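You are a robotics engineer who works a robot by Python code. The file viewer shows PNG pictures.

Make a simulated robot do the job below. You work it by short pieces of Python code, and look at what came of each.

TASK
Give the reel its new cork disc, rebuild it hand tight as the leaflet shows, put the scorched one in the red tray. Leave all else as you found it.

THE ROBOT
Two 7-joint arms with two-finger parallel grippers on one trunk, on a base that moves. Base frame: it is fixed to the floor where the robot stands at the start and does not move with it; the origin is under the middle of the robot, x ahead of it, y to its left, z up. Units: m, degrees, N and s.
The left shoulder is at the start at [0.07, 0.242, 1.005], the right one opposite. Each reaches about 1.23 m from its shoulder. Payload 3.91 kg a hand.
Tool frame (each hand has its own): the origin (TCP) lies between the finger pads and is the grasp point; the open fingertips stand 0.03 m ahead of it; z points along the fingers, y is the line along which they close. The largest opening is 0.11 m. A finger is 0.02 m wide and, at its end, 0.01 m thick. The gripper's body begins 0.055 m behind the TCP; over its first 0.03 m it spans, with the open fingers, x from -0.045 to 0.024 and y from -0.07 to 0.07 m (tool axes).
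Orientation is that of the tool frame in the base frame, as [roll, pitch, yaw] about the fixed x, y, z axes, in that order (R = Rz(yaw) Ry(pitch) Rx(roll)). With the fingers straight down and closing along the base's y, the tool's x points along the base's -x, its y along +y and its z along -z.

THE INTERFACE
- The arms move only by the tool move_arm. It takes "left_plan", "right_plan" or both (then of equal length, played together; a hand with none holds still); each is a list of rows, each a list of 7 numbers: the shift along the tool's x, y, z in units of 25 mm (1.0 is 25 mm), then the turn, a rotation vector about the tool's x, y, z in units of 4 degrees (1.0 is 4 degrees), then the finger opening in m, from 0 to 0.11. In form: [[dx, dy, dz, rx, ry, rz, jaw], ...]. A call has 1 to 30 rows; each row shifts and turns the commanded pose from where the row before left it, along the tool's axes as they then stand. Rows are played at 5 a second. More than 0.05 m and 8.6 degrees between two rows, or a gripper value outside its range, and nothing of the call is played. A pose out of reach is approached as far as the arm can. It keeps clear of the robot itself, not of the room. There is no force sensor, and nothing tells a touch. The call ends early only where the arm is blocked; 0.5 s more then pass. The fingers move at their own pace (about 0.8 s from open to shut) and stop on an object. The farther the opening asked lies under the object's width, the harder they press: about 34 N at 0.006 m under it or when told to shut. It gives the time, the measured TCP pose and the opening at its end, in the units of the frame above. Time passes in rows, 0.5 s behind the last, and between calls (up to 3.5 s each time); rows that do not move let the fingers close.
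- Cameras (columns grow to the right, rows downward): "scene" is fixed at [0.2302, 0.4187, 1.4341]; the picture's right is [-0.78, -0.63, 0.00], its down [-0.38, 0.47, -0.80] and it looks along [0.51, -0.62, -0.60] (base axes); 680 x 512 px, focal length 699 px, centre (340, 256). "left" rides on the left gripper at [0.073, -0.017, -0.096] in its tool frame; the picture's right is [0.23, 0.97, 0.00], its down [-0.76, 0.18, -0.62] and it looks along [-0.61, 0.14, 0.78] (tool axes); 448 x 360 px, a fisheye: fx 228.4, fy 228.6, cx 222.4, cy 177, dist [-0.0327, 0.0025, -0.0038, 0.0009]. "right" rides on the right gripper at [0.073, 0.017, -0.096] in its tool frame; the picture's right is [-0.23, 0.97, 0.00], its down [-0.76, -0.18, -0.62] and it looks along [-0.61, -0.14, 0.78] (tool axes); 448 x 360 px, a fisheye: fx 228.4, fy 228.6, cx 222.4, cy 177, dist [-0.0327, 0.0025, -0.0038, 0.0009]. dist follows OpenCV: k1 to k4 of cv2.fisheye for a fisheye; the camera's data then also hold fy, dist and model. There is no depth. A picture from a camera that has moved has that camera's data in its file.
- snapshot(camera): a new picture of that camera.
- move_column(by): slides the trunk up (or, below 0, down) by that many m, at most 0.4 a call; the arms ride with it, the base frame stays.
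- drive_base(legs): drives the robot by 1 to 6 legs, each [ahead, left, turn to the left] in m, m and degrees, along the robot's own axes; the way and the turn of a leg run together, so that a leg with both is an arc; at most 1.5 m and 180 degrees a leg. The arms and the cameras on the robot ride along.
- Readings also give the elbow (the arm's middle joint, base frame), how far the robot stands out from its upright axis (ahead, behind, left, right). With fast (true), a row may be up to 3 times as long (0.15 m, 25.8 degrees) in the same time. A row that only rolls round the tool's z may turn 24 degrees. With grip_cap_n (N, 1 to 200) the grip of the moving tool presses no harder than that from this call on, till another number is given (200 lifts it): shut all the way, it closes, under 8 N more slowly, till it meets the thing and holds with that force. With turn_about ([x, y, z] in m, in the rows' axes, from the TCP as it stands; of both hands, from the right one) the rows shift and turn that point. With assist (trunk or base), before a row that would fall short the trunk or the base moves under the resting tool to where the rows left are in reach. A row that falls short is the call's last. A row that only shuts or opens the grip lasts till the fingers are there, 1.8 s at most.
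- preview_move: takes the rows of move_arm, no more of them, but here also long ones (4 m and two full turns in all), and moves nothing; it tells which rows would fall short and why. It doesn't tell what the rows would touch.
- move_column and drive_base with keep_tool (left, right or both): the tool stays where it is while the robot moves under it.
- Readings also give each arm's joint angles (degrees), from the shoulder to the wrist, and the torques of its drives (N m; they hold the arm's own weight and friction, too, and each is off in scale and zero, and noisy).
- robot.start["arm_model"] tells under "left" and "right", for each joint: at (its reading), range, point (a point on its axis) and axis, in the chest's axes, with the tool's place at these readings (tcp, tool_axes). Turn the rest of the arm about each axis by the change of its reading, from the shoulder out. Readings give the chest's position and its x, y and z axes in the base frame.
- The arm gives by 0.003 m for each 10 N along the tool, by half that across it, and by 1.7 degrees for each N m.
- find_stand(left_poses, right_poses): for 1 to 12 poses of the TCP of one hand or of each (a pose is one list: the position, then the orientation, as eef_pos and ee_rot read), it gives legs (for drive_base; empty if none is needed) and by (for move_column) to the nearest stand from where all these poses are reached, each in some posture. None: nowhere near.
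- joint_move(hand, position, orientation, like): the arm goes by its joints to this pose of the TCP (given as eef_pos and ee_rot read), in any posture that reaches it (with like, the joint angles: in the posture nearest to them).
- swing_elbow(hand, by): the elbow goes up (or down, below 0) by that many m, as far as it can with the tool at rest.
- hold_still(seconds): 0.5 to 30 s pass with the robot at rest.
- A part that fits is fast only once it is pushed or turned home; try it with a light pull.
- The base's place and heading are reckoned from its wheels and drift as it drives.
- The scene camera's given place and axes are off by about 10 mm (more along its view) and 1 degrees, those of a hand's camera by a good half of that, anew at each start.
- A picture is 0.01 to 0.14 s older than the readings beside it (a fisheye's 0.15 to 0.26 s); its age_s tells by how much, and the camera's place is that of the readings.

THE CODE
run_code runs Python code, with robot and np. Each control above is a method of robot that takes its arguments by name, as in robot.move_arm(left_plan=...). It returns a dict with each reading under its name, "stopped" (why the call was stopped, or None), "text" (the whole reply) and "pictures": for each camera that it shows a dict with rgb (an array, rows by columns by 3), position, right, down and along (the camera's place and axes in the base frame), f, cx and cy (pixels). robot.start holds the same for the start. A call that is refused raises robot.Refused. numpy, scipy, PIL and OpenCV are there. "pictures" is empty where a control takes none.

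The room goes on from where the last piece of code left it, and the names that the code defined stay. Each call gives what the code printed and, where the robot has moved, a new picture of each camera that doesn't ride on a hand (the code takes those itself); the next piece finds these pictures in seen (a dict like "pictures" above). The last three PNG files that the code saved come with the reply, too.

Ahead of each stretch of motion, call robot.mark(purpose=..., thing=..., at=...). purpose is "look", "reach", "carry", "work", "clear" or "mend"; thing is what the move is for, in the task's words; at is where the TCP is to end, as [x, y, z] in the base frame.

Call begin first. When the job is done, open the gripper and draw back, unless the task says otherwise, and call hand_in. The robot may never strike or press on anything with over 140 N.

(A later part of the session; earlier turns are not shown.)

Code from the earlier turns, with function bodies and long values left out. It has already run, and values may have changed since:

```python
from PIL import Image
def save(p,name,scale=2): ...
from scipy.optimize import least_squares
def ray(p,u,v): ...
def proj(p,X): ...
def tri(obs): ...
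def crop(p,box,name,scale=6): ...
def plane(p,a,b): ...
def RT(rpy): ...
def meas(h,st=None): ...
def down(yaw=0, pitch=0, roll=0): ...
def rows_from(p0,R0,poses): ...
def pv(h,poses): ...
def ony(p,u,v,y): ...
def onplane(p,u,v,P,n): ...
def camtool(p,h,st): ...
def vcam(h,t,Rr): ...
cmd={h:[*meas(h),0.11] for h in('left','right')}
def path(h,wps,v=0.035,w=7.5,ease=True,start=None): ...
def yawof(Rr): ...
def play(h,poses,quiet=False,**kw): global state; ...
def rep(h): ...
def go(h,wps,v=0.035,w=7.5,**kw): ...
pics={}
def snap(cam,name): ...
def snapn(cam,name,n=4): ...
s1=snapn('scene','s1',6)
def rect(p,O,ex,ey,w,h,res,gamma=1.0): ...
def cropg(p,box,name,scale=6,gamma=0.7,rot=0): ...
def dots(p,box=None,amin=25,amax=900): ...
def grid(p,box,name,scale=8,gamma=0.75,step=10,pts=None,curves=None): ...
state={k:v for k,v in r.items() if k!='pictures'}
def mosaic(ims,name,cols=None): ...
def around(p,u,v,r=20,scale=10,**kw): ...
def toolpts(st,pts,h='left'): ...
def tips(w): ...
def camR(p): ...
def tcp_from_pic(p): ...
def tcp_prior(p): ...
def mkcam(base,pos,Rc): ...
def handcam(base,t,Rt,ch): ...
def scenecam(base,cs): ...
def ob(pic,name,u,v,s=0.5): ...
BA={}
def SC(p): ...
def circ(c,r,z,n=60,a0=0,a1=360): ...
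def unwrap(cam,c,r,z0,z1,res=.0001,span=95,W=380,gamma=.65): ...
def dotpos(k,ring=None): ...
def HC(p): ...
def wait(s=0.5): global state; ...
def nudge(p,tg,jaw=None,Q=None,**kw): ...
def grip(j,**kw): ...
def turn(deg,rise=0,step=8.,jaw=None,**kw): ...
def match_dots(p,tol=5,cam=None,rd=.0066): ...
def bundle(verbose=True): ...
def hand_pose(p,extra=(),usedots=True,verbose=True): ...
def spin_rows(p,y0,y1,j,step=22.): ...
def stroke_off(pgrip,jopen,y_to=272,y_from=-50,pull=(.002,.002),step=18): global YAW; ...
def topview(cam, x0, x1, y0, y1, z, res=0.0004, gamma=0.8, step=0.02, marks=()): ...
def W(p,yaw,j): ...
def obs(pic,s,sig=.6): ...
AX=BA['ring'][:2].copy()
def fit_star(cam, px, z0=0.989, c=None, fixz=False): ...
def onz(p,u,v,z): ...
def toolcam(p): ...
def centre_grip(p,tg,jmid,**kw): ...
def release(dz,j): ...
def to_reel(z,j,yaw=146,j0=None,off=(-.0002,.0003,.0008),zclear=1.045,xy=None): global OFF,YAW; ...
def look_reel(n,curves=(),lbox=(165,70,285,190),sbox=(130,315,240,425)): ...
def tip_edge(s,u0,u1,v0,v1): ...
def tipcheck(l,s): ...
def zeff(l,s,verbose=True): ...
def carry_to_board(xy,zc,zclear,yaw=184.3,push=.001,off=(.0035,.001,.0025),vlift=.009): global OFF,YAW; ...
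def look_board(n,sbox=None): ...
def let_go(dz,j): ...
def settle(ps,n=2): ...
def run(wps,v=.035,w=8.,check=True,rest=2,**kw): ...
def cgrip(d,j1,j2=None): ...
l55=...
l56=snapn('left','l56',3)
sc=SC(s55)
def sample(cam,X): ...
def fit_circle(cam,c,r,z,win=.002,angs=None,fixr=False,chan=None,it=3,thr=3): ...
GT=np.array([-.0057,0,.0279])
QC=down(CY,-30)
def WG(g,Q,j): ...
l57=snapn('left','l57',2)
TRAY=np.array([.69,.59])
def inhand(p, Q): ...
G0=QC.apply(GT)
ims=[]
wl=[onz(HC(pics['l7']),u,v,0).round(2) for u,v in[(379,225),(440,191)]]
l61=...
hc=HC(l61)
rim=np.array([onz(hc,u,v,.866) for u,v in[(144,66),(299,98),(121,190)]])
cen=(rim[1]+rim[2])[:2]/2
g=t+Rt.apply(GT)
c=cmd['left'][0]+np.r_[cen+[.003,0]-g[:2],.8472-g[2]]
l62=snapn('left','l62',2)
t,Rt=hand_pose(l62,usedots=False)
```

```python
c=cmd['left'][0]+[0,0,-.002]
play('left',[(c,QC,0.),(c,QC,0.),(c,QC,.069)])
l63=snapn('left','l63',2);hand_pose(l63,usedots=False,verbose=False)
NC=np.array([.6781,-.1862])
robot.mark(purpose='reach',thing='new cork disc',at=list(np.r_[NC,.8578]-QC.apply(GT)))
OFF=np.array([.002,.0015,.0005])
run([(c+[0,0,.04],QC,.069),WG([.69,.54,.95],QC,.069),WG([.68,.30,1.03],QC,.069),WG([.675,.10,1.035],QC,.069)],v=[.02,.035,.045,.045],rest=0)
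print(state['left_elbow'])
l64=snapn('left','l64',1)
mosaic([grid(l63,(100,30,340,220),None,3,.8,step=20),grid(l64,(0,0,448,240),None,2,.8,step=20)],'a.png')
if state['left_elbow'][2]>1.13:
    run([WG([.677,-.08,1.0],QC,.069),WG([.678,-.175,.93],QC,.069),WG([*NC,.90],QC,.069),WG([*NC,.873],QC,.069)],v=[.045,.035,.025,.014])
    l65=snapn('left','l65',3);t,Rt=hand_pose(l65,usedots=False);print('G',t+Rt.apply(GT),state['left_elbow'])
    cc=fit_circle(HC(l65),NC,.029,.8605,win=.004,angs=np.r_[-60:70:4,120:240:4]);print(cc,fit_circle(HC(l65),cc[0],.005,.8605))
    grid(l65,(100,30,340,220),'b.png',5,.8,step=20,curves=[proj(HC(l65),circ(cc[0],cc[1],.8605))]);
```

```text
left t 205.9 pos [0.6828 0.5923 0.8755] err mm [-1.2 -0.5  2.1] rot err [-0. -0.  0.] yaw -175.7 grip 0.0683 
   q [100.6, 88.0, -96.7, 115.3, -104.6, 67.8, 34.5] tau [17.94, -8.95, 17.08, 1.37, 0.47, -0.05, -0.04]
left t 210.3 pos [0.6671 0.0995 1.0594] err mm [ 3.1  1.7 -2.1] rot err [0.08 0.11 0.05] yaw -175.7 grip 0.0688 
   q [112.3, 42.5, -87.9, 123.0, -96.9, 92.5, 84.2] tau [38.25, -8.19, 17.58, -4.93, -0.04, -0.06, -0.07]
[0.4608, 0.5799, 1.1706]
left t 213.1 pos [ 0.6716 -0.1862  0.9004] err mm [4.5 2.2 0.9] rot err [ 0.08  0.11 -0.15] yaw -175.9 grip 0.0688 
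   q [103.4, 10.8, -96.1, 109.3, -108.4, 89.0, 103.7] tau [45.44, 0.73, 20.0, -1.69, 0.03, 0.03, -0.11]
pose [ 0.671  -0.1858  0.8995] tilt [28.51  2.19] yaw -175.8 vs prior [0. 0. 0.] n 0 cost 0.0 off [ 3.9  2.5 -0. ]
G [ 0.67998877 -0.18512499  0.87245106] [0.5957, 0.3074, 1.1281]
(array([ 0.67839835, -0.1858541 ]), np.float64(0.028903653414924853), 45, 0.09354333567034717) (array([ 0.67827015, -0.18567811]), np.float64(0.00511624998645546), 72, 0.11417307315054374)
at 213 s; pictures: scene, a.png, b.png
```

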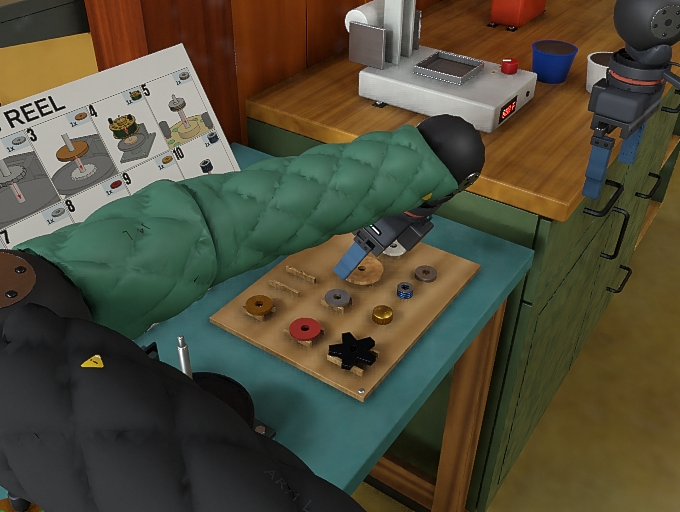

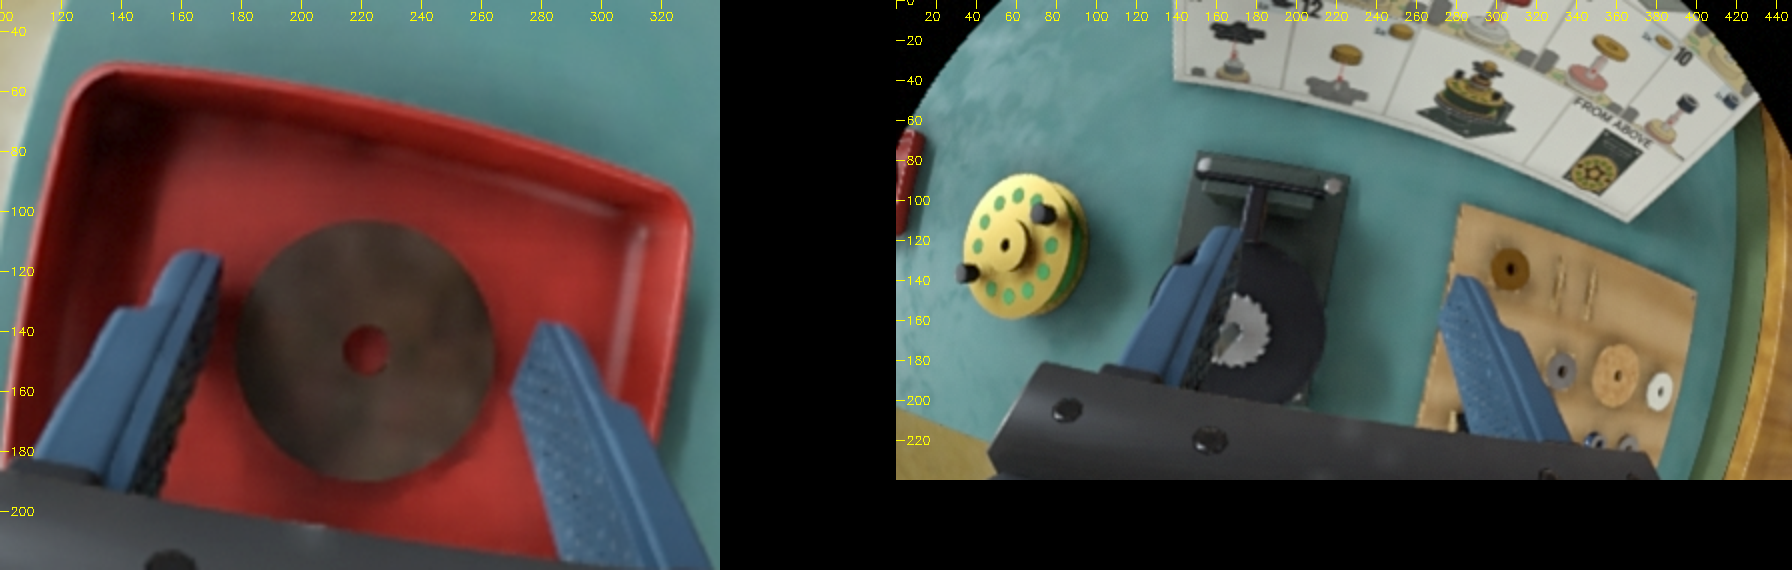

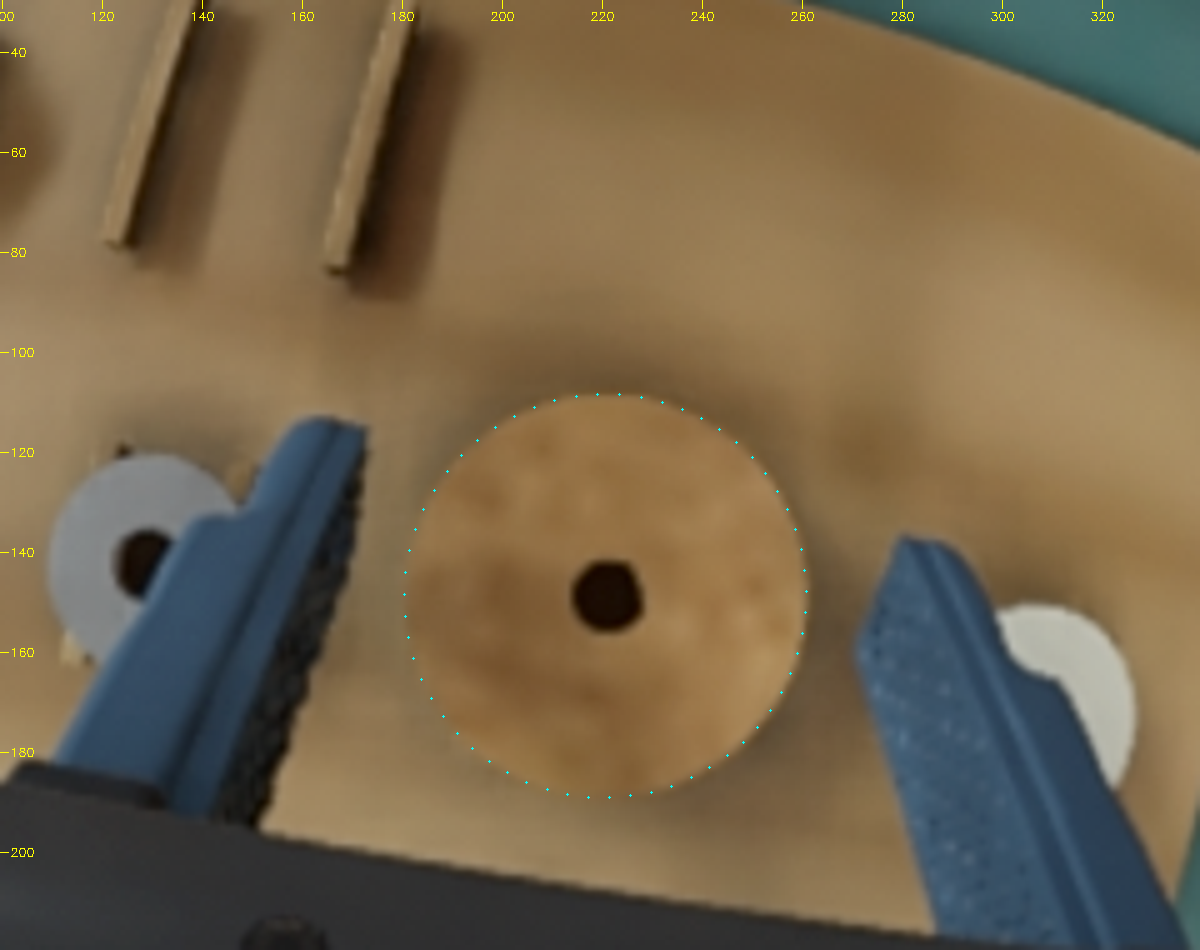

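```python
g=t+Rt.apply(GT)
c=cmd['left'][0]+(np.r_[cc[0],.8573]-g)
play('left',[(c+[0,0,.009],QC,.069),(c+[0,0,.003],QC,.068),(c,QC,.067),(c,QC,.067),(c,QC,0.)])
l66=snapn('left','l66',3);t,Rt=hand_pose(l66,usedots=False);print('G',t+Rt.apply(GT))
ih=fit_circle(inhand(l66,QC),G0[:2],.029,G0[2]+.0033,win=.003,angs=np.r_[-50:60:4,130:230:4]);print(ih,G0)
print(fit_circle(inhand(l66,QC),ih[0],.005,G0[2]+.0033))
grid(l66,(130,50,320,220),'b.png',5,.8,step=20,curves=[proj(inhand(l66,QC),circ(ih[0],ih[1],G0[2]+.0033))]);
```

```text
left t 215.1 pos [ 0.6672 -0.1886  0.8846] err mm [1.7 0.5 0.2] rot err [-0.09 -0.01 -0.15] yaw -175.8 grip 0.0525 
   q [102.5, 10.5, -96.7, 109.7, -109.5, 88.6, 104.7] tau [45.72, -0.09, 18.73, -1.86, 0.1, 0.12, -0.09]
pose [ 0.6675 -0.1881  0.8843] tilt [28.57  2.07] yaw -175.7 vs prior [0. 0. 0.] n 0 cost 0.0 off [ 2.   1.  -0.1]
G [ 0.67651208 -0.18745237  0.8572796 ]
(array([0.01319854, 0.00096654]), np.float64(0.028865610593630093), 47, 0.09122023574826763) [ 0.00898828  0.00067583 -0.02701211]
(array([0.01315254, 0.00130633]), np.float64(0.005103906608452035), 72, 0.11930019363474725)
at 215 s; pictures: scene, b.png
```

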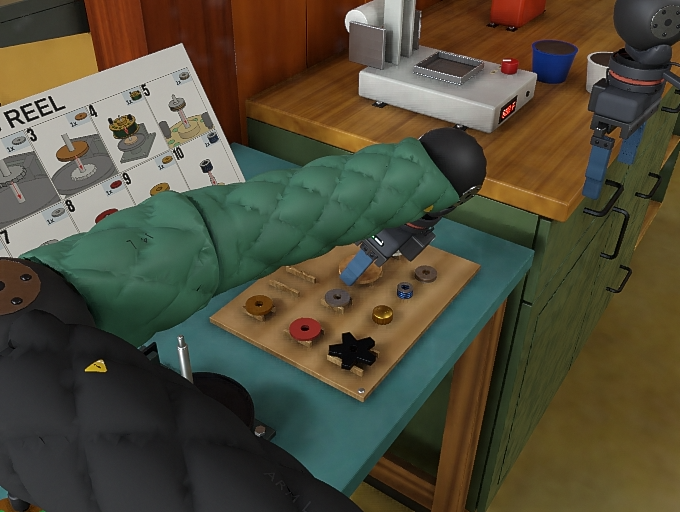

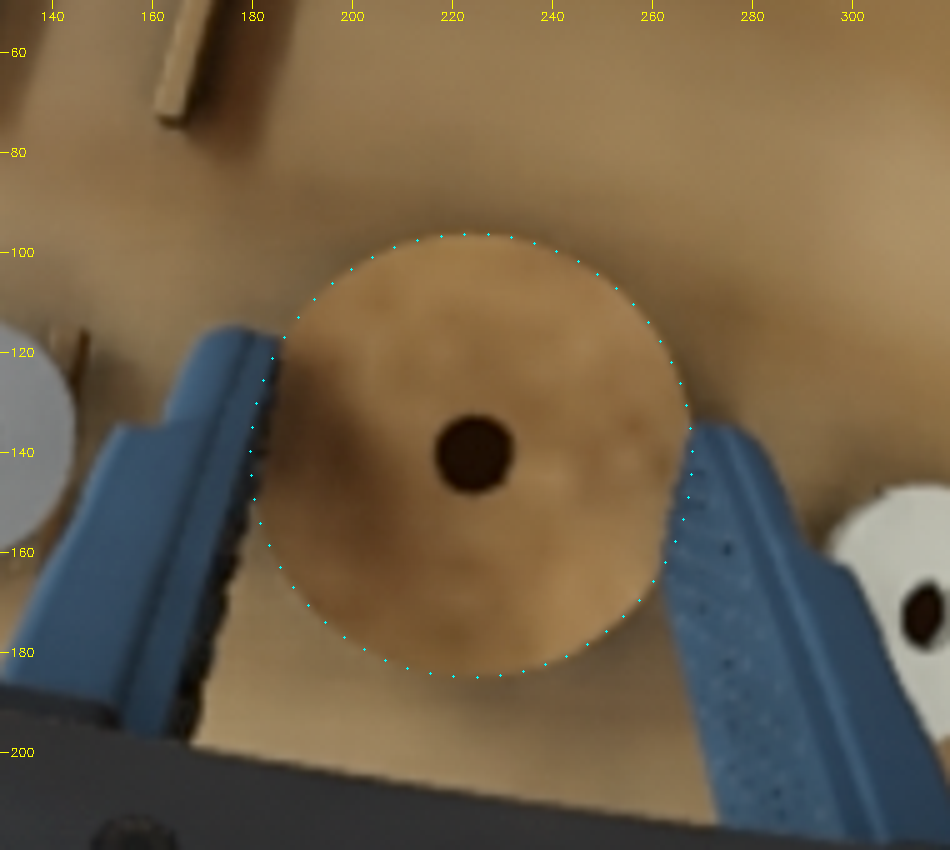

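```python
print('world',fit_circle(HC(l66),NC,.029,.8605,win=.004,angs=np.r_[-50:60:4,130:230:4]))
wait(1.0);rep('left')
l67=snapn('left','l67',3)
print(fit_circle(inhand(l67,QC),ih[0],.029,G0[2]+.0033,angs=np.r_[-50:60:4,130:230:4]))
```

```text
world (array([ 0.68073937, -0.18717066]), np.float64(0.02885283422853333), 48, 0.07461463146277852)
left t 216.1 pos [ 0.6672 -0.1886  0.8846] err mm [1.7 0.5 0.2] rot err [-0.  -0.  -0.1] yaw -175.8 grip 0.0525 
   q [102.5, 10.5, -96.8, 109.7, -109.5, 88.7, 104.7] tau [44.84, 0.4, 18.74, -1.59, 0.07, 0.01, -0.07]
(array([0.01322686, 0.0010263 ]), np.float64(0.028821909731581392), 47, 0.10548002985122026)
at 216 s; pictures: scene
```

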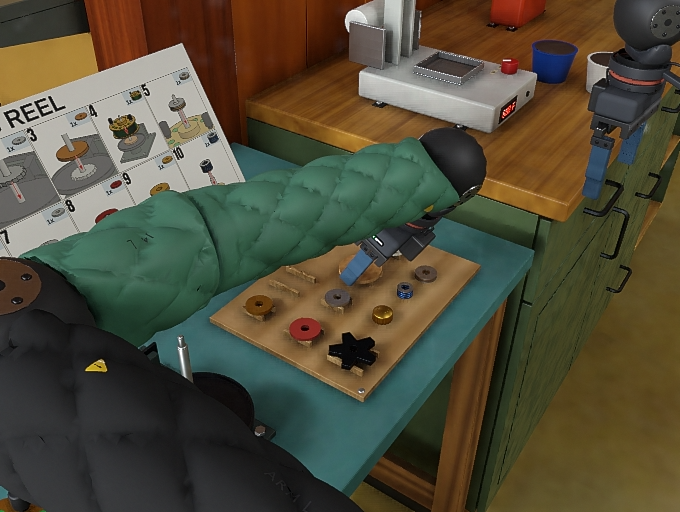

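```python
GT=QC.inv().apply([.0132,.0011,G0[2]])
robot.mark(purpose='carry',thing='new cork disc',at=list(np.r_[AX,.892]-QC.apply(GT)))
OFF=np.array([.0028,.0012,-.0003]);c=cmd['left'][0]
run([(c+[0,0,.03],QC,0.),WG([.672,-.12,.97],QC,0.),WG([.65,.04,1.03],QC,0.),WG([.639,.125,1.028],QC,0.),WG([*AX,1.02],QC,0.),WG([*AX,1.006],QC,0.)],v=[.015,.035,.035,.03,.015,.008])
l68=snapn('left','l68',4);s68=snapn('scene','s68',3);t,Rt=hand_pose(l68,usedots=False);g=t+Rt.apply(GT);print('G',g)
cw=fit_circle(HC(l68),g[:2],.029,g[2]+.0033,angs=np.r_[-50:60:4,130:230:4]);print(cw)
fr=fit_circle(HC(l68),AX,.0595,.888,win=.004,angs=np.r_[20:90:2]);print(fr)
mosaic([grid(l68,(140,40,300,200),None,5,.7,curves=[proj(HC(l68),circ(cw[0],cw[1],g[2]+.0033)),proj(HC(l68),circ(AX,.0595,.888))]),grid(l68,(204,120,244,160),None,20,.8,step=5,curves=[proj(HC(l68),circ(AX,.003,.994,30))],pts=[proj(HC(l68),[*AX,.9955])])],'b.png')
```

```text
left t 220.0 pos [0.6239 0.1427 1.0344] err mm [3.1 2.1 1.1] rot err [-0.09  0.09  0.05] yaw -175.6 grip 0.0525 
   q [111.1, 48.9, -87.4, 130.6, -97.6, 92.6, 85.3] tau [35.18, -8.91, 16.7, -5.05, -0.05, -0.08, -0.11]
pose [0.6237 0.1435 1.0336] tilt [28.52  2.16] yaw -175.6 vs prior [0. 0. 0.] n 0 cost 0.0 off [2.9 2.9 0.3]
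G [0.63684932 0.14463502 1.00660713]
(array([0.6369268 , 0.14454489]), np.float64(0.028953129770817106), 53, 0.10760573134356577)
(array([0.64424418, 0.15101976]), np.float64(0.05004230652054067), 35, 0.42786962071705154)
at 220 s; pictures: scene, b.png
```

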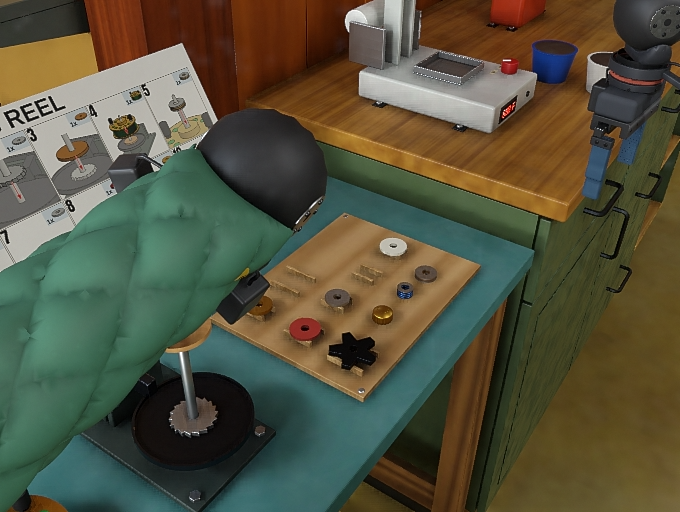

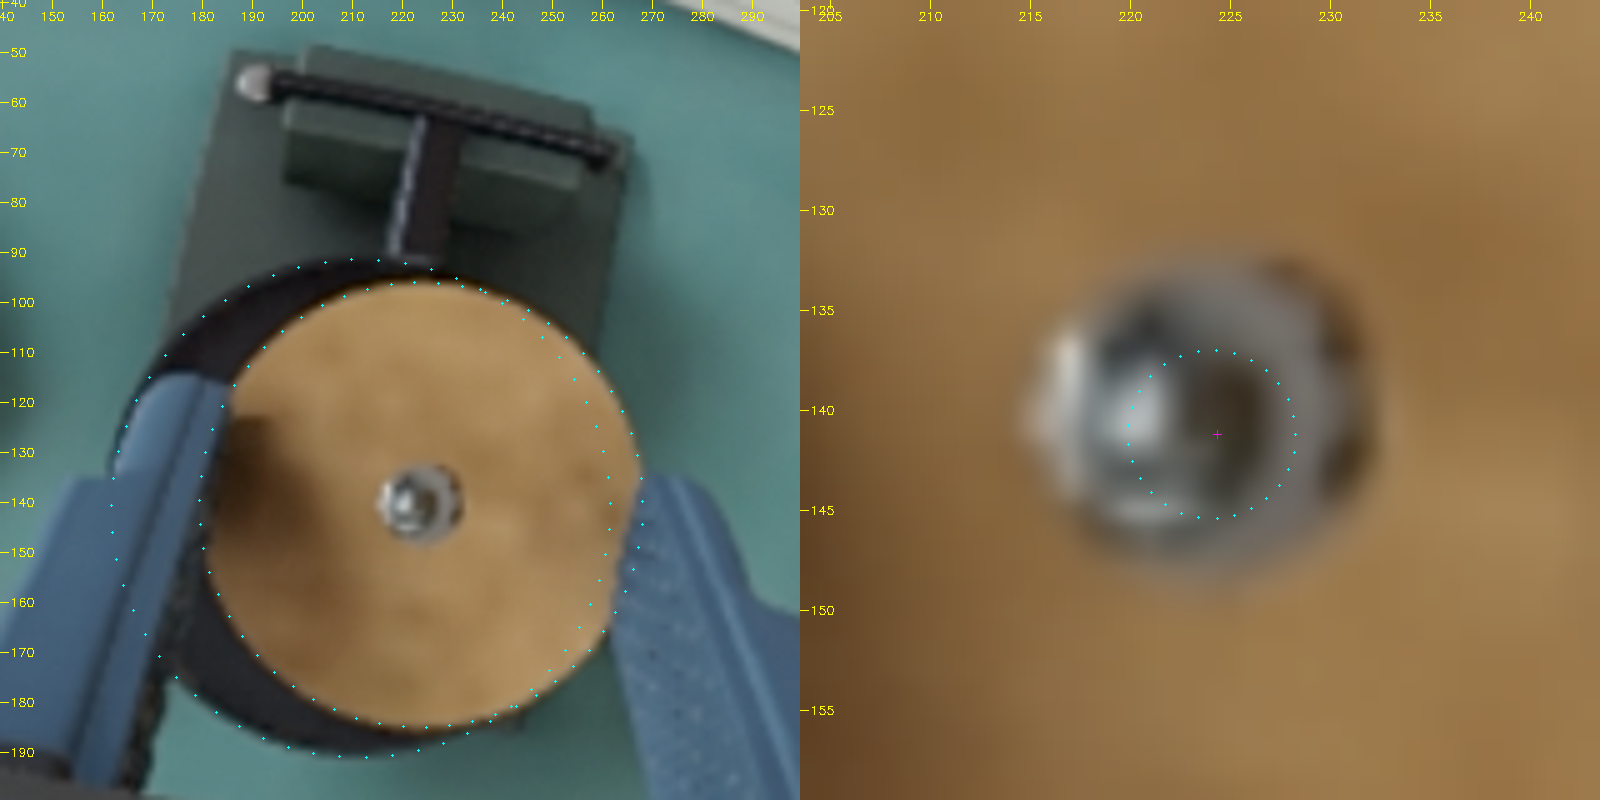

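```python
c=cmd['left'][0]+[.0002,-.0007,0]
run([(c+[0,0,-.004],QC,0.),(c+[0,0,-.036],QC,0.)],v=.005,rest=1)
l69=snapn('left','l69',3);t,Rt=hand_pose(l69,usedots=False);g=t+Rt.apply(GT);print('G',g)
print(fit_circle(inhand(l69,QC),ih[0],.029,G0[2]+.0033,angs=np.r_[-50:60:4,130:230:4]))
grid(l69,(140,40,300,200),'b.png',5,.7);
```

```text
left t 222.1 pos [0.623  0.1412 0.9975] err mm [2.  1.3 0.2] rot err [0.09 0.01 0.25] yaw -175.5 grip 0.0525 
   q [109.2, 49.0, -89.6, 132.2, -101.0, 91.2, 87.1] tau [34.23, -9.18, 16.45, -2.62, 0.27, -0.74, -0.03]
pose [0.623  0.1413 0.9974] tilt [28.59  2.32] yaw -175.5 vs prior [0. 0. 0.] n 0 cost 0.0 off [2.  1.4 0.1]
G [0.63623173 0.14250046 0.97036269]
(array([0.01323253, 0.00098113]), np.float64(0.02896741693831556), 53, 0.08406362331671996)
at 222 s; pictures: scene, b.png
```

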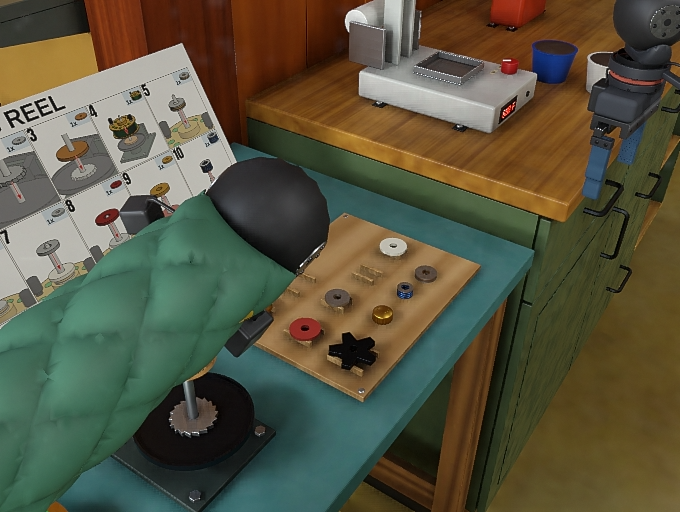

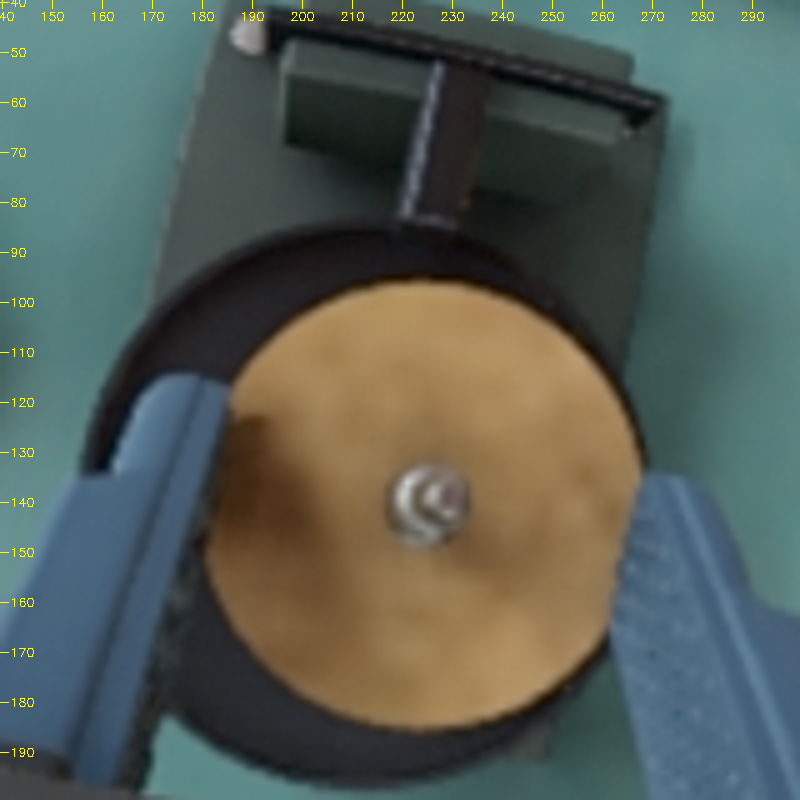

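```python
c=cmd['left'][0]+[.0002,.0002,0]
run([(c+[0,0,.900-g[2]],QC,0.),(c+[0,0,.8905-g[2]],QC,0.)],v=[.013,.005],rest=1)
l70=snapn('left','l70',3);t,Rt=hand_pose(l70,usedots=False);g=t+Rt.apply(GT);print('G',g)
print(fit_circle(inhand(l70,QC),ih[0],.029,G0[2]+.0033,angs=np.r_[-50:60:4,130:230:4]))
grid(l70,(130,30,320,220),'b.png',5,.7);
```

```text
left t 224.2 pos [0.6236 0.1414 0.92  ] err mm [2.4 1.3 2.6] rot err [ 0.35 -0.07  0.1 ] yaw -175.8 grip 0.0525 
   q [103.2, 49.2, -93.6, 134.6, -109.9, 88.7, 90.1] tau [33.18, -10.11, 15.0, -0.03, 0.73, -1.47, -0.05]
pose [0.6238 0.1417 0.9196] tilt [28.67  2.56] yaw -175.7 vs prior [0. 0. 0.] n 0 cost 0.0 off [2.6 1.6 2.2]
G [0.63703396 0.14296984 0.89267181]
(array([0.01330537, 0.00095757]), np.float64(0.02899214797087907), 51, 0.13924405818764585)
at 224 s; pictures: scene, b.png
```

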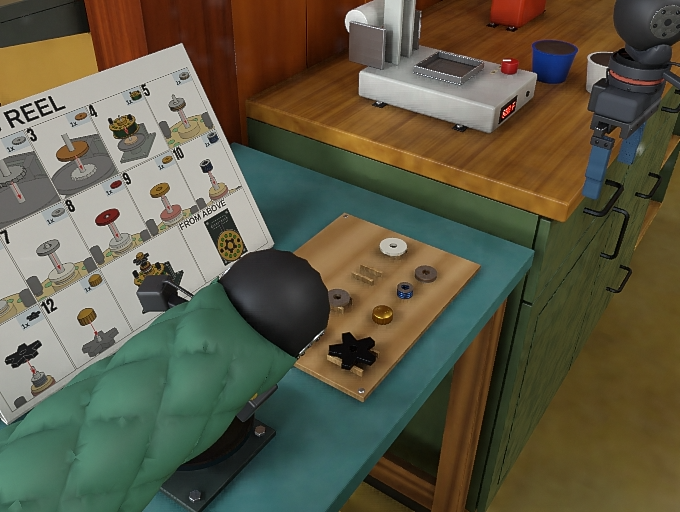

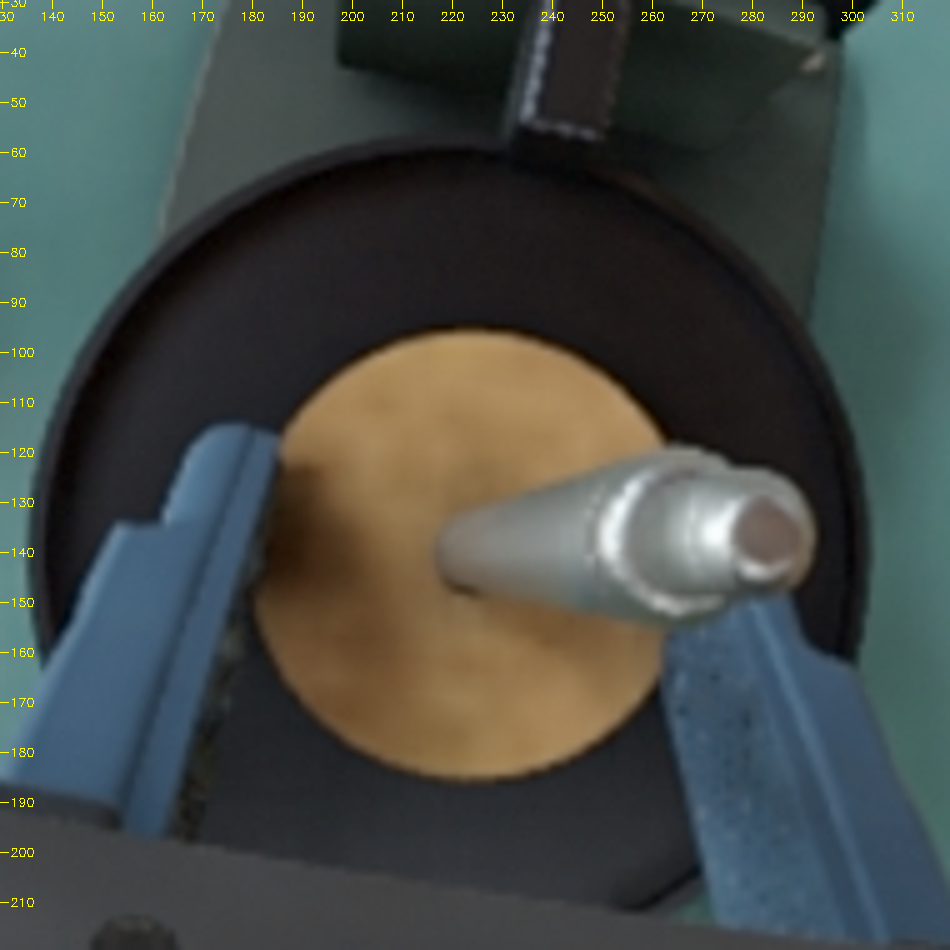

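```python
RING0=BA['ring'].copy()
def fit_ring(cam,c,z,ang,fixz=False,tol=8):
    keep=BA['ring'].copy();x=np.array([c[0],c[1],z,ang])
    try:
        for k in range(2):
            BA['ring']=np.array([x[0],x[1],x[2],keep[3],x[3]]);m=match_dots(cam,tol=tol,cam=cam)
            f=lambda x:np.r_[np.ravel([(proj(cam,dotpos(k,np.array([x[0],x[1],x[2],keep[3],x[3]])))-[u,v])/.15 for k,u,v,_ in m]),(x[2]-z)/(1e-5 if fixz else .01)]
            s=least_squares(f,x,x_scale=1e-3,loss='soft_l1');x=s.x
    finally: BA['ring']=keep
    return x,len(m),round(s.cost,1)
hand_pose(l57,usedots=False,verbose=False)
for p in(l55,l56,l57):
    x,n,cst=fit_ring(HC(p),p['T'][0][:2],p['T'][0][2]-.0324,RING0[4]+np.radians(29));print(x.round(4),n,cst,'rel TCP',((x[:3]-p['T'][0])*1e3).round(1))
SPW=x.copy()
let_go(.001,.072)
l71=snapn('left','l71',2)
robot.mark(purpose='reach',thing='spool',at=[*SPW[:2],SPW[2]+.033])
c=cmd['left'][0];OFF=np.array([.003,.0015,.0003])
run([(c+[0,0,.05],QC,.072),(c+[0,0,.125],QC,.072),WG([.643,.21,1.025],down(182,-22),.066),W([.652,.31,.99],176,.056),W([*SPW[:2],.95],175,.054),W([*SPW[:2],SPW[2]+.0332],175,.054)],v=[.018,.03,.03,.035,.025,.013]);YAW=175
l72=snapn('left','l72',3);s72=snapn('scene','s72',4);t,Rt=hand_pose(l72,usedots=False)
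x,n,cst=fit_ring(HC(l72),SPW[:2],SPW[2],SPW[3]);print(x.round(4),n,cst,'rel TCP',((x[:3]-t)*1e3).round(1))
sc=SC(s72)
mosaic([grid(l72,(140,40,310,210),None,4,.7),grid(s72,(125,325,265,475),None,5,.7,curves=[proj(sc,circ(AX,.029,.8948))])],'b.png')
```

```text
[0.6566 0.3372 0.882  2.6841] 5 9.8 rel TCP [ -0.2   0.1 -32.7]
[0.656  0.3363 0.8749 2.7795] 6 0.8 rel TCP [  0.    0.1 -32.6]
[0.6561 0.3357 0.8748 2.7803] 5 0.4 rel TCP [  0.4   0.  -31. ]
Traceback (most recent call last):
  File "code75", line 16, in <module>
    let_go(.001,.072)
    ~~~~~~^^^^^^^^^^^
  File "code50", line 10, in let_go
    return play('left',[(c,down(YAW),j)],quiet=True)
  File "code6", line 25, in play
    r=robot.move_arm(**{h+'_plan':rows_from(cmd[h][0],cmd[h][1],ch)},**kw)
Refused: row 1 steps farther than a row can; nothing moved
at 224 s; pictures: scene
```

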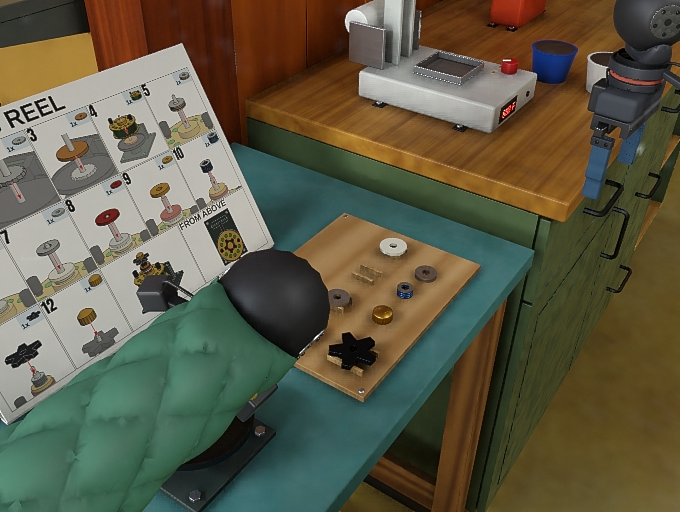

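```python
def let_go(dz,j):
    c=cmd['left'][0]+[0,0,dz]
    return play('left',[(c,cmd['left'][1],j)],quiet=True)
def release(dz,j):
    c=cmd['left'][0]+[0,0,dz];Q=cmd['left'][1]
    return play('left',[(c,Q,0.),(c,Q,0.),(c,Q,j)])
let_go(.001,.072)
l71=snapn('left','l71',2)
robot.mark(purpose='reach',thing='spool',at=[*SPW[:2],SPW[2]+.033])
c=cmd['left'][0];OFF=np.array([.003,.0015,.0003])
run([(c+[0,0,.05],QC,.072),(c+[0,0,.125],QC,.072),WG([.643,.21,1.025],down(182,-22),.066),W([.652,.31,.99],176,.056),W([*SPW[:2],.95],175,.054),W([*SPW[:2],SPW[2]+.0332],175,.054)],v=[.018,.03,.03,.035,.025,.013]);YAW=175
l72=snapn('left','l72',3);s72=snapn('scene','s72',4);t,Rt=hand_pose(l72,usedots=False)
x,n,cst=fit_ring(HC(l72),SPW[:2],SPW[2],SPW[3]);print(x.round(4),n,cst,'rel TCP',((x[:3]-t)*1e3).round(1))
sc=SC(s72)
mosaic([grid(l72,(140,40,310,210),None,4,.7),grid(s72,(125,325,265,475),None,5,.7,curves=[proj(sc,circ(AX,.029,.8948))])],'b.png')
```

```text
left t 229.4 pos [0.6555 0.3355 0.9081] err mm [2.4 1.3 0.4] rot err [ 0.  -0.   0.1] yaw 175.1 grip 0.0545 
   q [102.3, 65.0, -93.3, 118.8, -81.9, 94.1, 49.0] tau [32.81, -8.06, 19.21, -1.02, 0.39, -0.14, -0.11]
pose [0.6558 0.336  0.9081] tilt [0.05 0.03] yaw 175.1 vs prior [0. 0. 0.] n 0 cost 0.0 off [2.8 1.7 0.3]
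[0.6558 0.3365 0.8747 2.7806] 5 0.6 rel TCP [ -0.    0.5 -33.3]
at 229 s; pictures: scene, b.png
```

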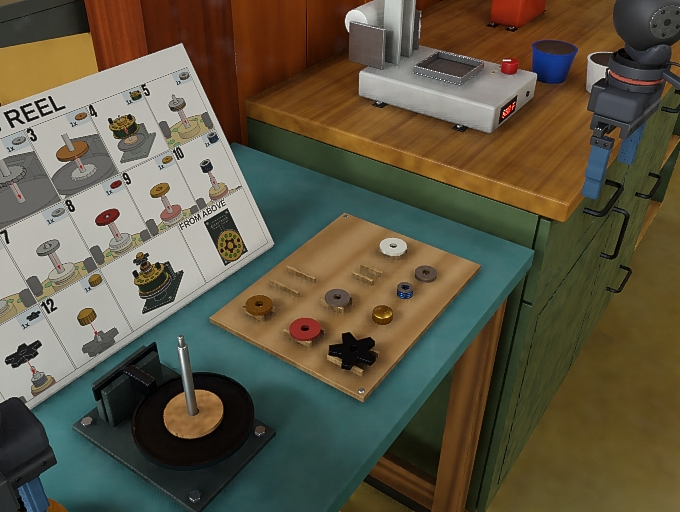

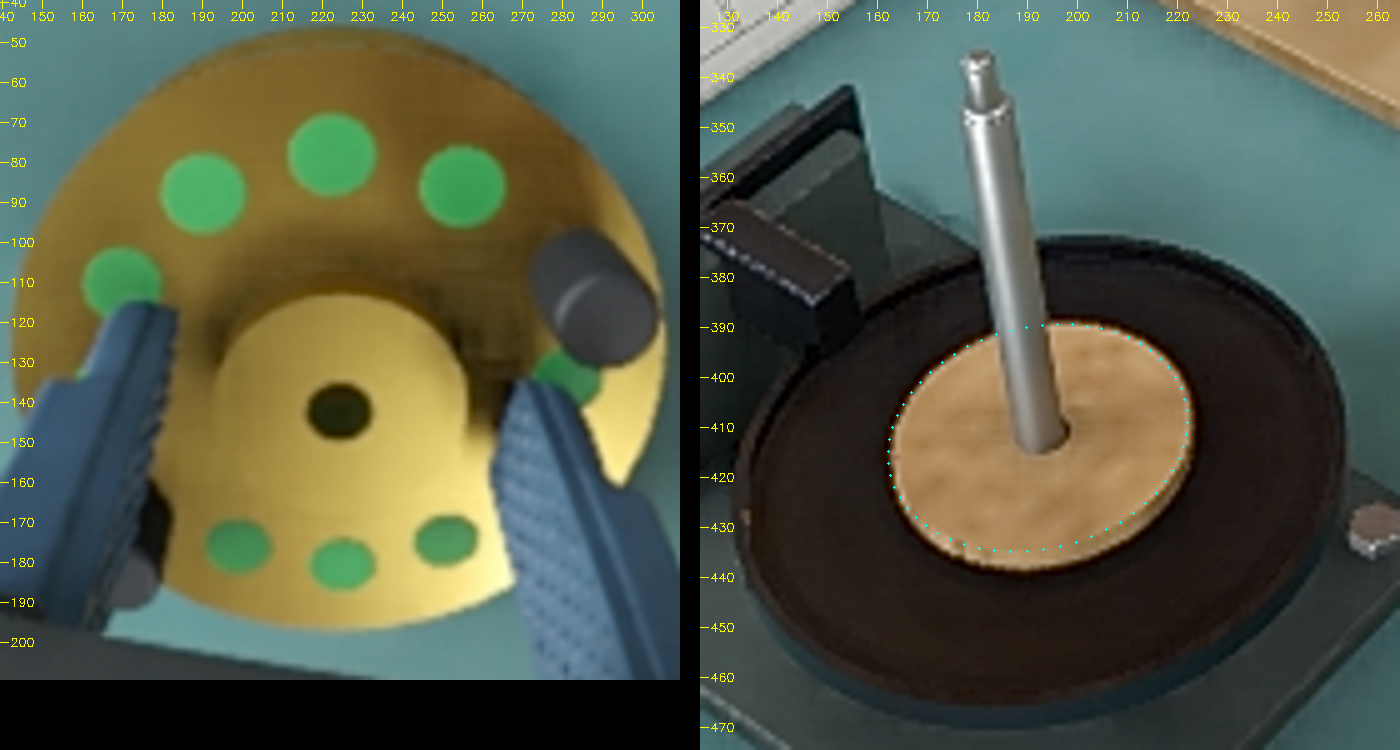

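```python
c=cmd['left'][0]+[0,.0004,-.0003]
play('left',[(c,down(YAW),.048),(c,down(YAW),0.)],grip_cap_n=200)
l73=snapn('left','l73',3);t,Rt=hand_pose(l73,usedots=False)
xi,n,cst=fit_ring(inhand(l73,down(175)),[0,0],-.033,SPW[3]);print('in hand',xi.round(4),n,cst)
SY=175-np.degrees(xi[3]-RING0[4]);print(SY)
robot.mark(purpose='carry',thing='spool',at=[*AX,.9635])
OFF=np.array([.0025,.001,0.])
run([(c+[0,0,.04],down(175),0.),W([.652,.31,1.04],168,0.),W([.645,.22,1.092],152,0.),W([.638,.155,1.09],SY+1,0.),W([*AX,1.083],SY,0.),W([*AX,1.072],SY,0.)],v=[.015,.03,.03,.025,.012,.008]);YAW=SY
l74=snapn('left','l74',4);s74=snapn('scene','s74',4);t,Rt=hand_pose(l74,usedots=False)
xi,n,cst=fit_ring(inhand(l74,down(SY)),[0,0],-.033,RING0[4]);print('in hand',xi.round(4),n,cst)
print('world by hand',(t+xi[:3]).round(4))
for fz in(True,False):
    xs,n,cst=fit_ring(SC(s74),AX,t[2]+xi[2],xi[3],fixz=fz);print('world by scene',xs.round(4),n,cst)
hc=HC(l74)
mosaic([grid(l74,(0,0,448,240),None,2,.7,step=40,pts=[proj(hc,BA['pts'][k]) for k in('bFL','bFR','bNL','bNR','cFL','cNL','sNL','gBL','gBR')]),grid(s74,(90,220,270,400),None,4,.7,step=20)],'b.png')
```

```text
left t 230.8 pos [0.6554 0.3357 0.9086] err mm [2.3 1.1 1.2] rot err [ 0.11  0.09 -0.  ] yaw 175.0 grip 0.0369 
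   q [102.3, 65.0, -93.2, 118.7, -81.8, 94.3, 48.9] tau [32.43, -7.79, 18.47, 0.36, 0.69, 0.12, -0.13]
pose [0.6559 0.3357 0.9087] tilt [-0.01  0.01] yaw 175.1 vs prior [0. 0. 0.] n 0 cost 0.0 off [2.8 1.1 1.3]
in hand [-0.0000e+00  1.0000e-04 -3.3800e-02  2.7796e+00] 6 0.5
140.09515646136742
left t 234.5 pos [0.6363 0.1424 1.0715] err mm [ 2.   0.5 -0.5] rot err [-0.13 -0.15  0.1 ] yaw 140.2 grip 0.0365 
   q [109.7, 45.1, -83.6, 115.1, -68.9, 101.7, 33.2] tau [41.05, -7.38, 18.94, -4.53, 0.39, -0.05, -0.1]
pose [0.6362 0.1424 1.0713] tilt [ 0.21 -0.14] yaw 140.3 vs prior [0. 0. 0.] n 0 cost 0.0 off [ 1.9  0.5 -0.7]
in hand [-0.0000e+00  1.0000e-04 -3.3700e-02  2.1711e+00] 6 0.6
world by hand [0.6362 0.1425 1.0376]
world by scene [0.6368 0.1424 1.0376 2.1766] 6 2.5
world by scene [0.6361 0.1429 1.0383 2.1766] 6 2.2
at 235 s; pictures: scene, b.png
```

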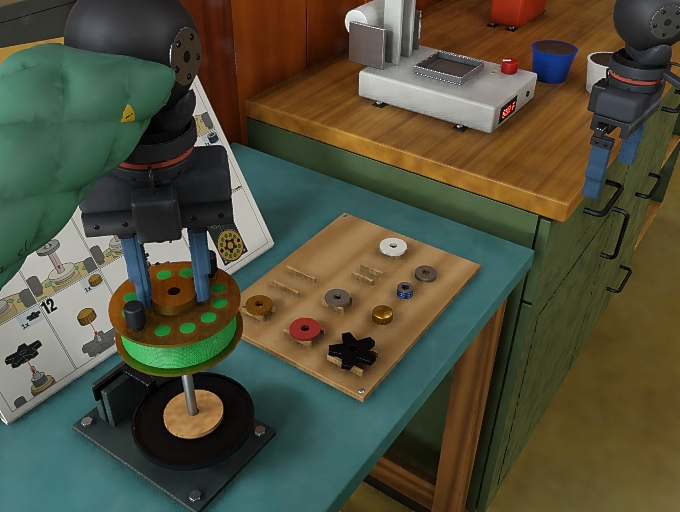

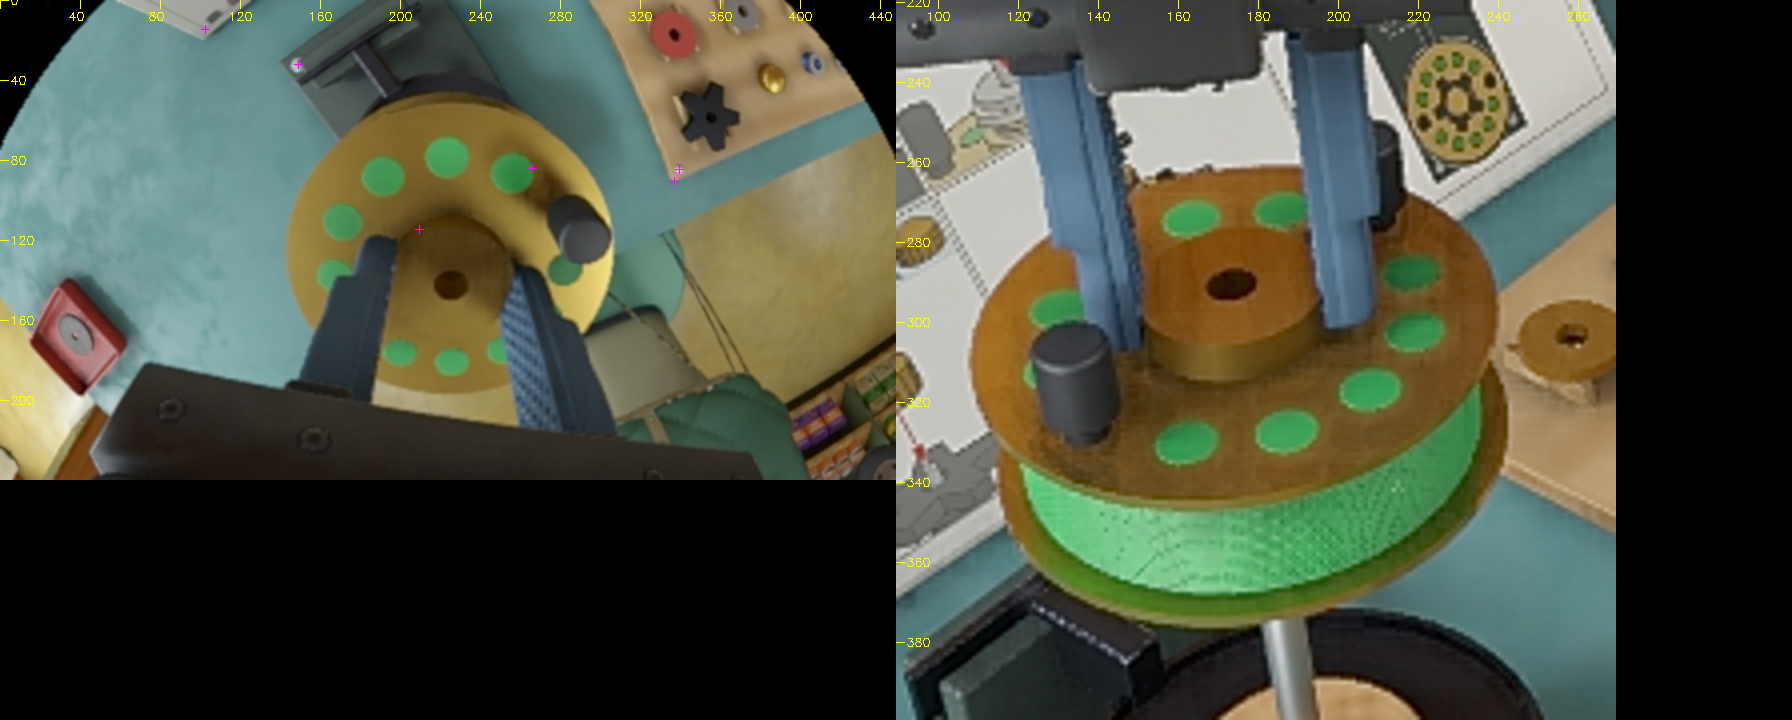

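```python
c=cmd['left'][0]+[.0004,.0003,0]
run([(c+[0,0,-.003],down(SY),0.),(c+[0,0,-.032],down(SY),0.)],v=.005,rest=1)
l75=snapn('left','l75',2);s75=snapn('scene','s75',2);t,Rt=hand_pose(l75,usedots=False)
print('in hand',fit_ring(inhand(l75,down(SY)),[0,0],-.0337,RING0[4]))
print('scene',fit_ring(SC(s75),AX,t[2]-.0337,RING0[4]))
```

```text
left t 236.4 pos [0.6369 0.1424 1.0407] err mm [2.2 0.2 0.7] rot err [0.06 0.08 0.1 ] yaw 140.2 grip 0.0368 
   q [107.6, 45.5, -84.5, 116.5, -71.0, 100.3, 33.4] tau [41.11, -7.5, 19.15, -4.43, 0.32, -0.22, -0.04]
pose [0.6371 0.1432 1.0397] tilt [-0.07  0.08] yaw 140.2 vs prior [0. 0. 0.] n 0 cost 0.0 off [ 2.4  1.  -0.3]
in hand (array([ 1.30418345e-05,  4.13532828e-05, -3.36312874e-02,  2.17183388e+00]), 6, np.float64(1.5))
scene (array([0.63836135, 0.14198445, 1.00593325, 2.1758926 ]), 6, np.float64(2.1))
at 236 s; pictures: scene
```

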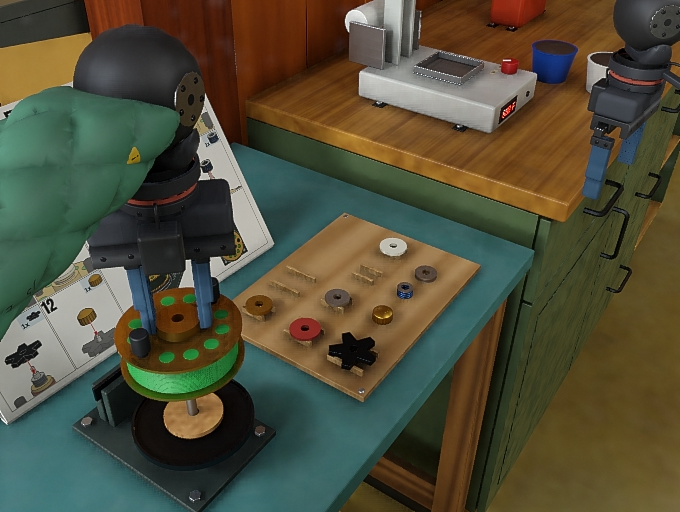

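```python
c=cmd['left'][0]
run([(np.r_[c[:2],.974],down(SY),0.),(np.r_[c[:2],.9622],down(SY),0.)],v=[.013,.005],rest=1)
l76=snapn('left','l76',2);s76=snapn('scene','s76',3);t,Rt=hand_pose(l76,usedots=False)
print('in hand',fit_ring(inhand(l76,down(SY)),[0,0],-.0337,RING0[4]))
print('scene',fit_ring(SC(s76),AX,.9307,RING0[4]),RING0)
print(match_dots(s76,cam=SC(s76)));print(match_dots(s1,cam=SC(s1)))
```

```text
left t 238.5 pos [0.6362 0.1433 0.9649] err mm [1.5 1.1 2.7] rot err [-0.05 -0.22  0.01] yaw 140.1 grip 0.0366 
   q [103.0, 46.8, -87.4, 119.9, -76.7, 95.6, 34.1] tau [37.34, -6.41, 17.18, -2.4, 0.48, -0.15, -0.12]
pose [0.6362 0.1436 0.9648] tilt [ 0.26 -0.08] yaw 140.2 vs prior [0. 0. 0.] n 0 cost 0.0 off [1.5 1.4 2.6]
in hand (array([-7.40242353e-06,  2.66887020e-05, -3.36093985e-02,  2.17418728e+00]), 5, np.float64(3.3))
scene (array([0.63665268, 0.1428173 , 0.9306636 , 2.17517797]), 5, np.float64(1.2)) [0.63679288 0.14289094 0.93065995 0.0389641  2.17036447]
[(0, 177.68, 417.78, 0.93), (1, 200.13, 414.74, 0.93), (2, 218.9, 403.93, 0.93), (3, 228.87, 389.01, 0.87), (4, 227.47, 373.59, 0.88)]
[(0, 177.32, 417.76, 0.9), (1, 199.73, 414.81, 0.93), (2, 218.56, 404.08, 0.93), (3, 228.48, 388.97, 0.92), (4, 227.35, 373.66, 0.89), (9, 148.1, 383.21, 0.9)]
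at 239 s; pictures: scene
```

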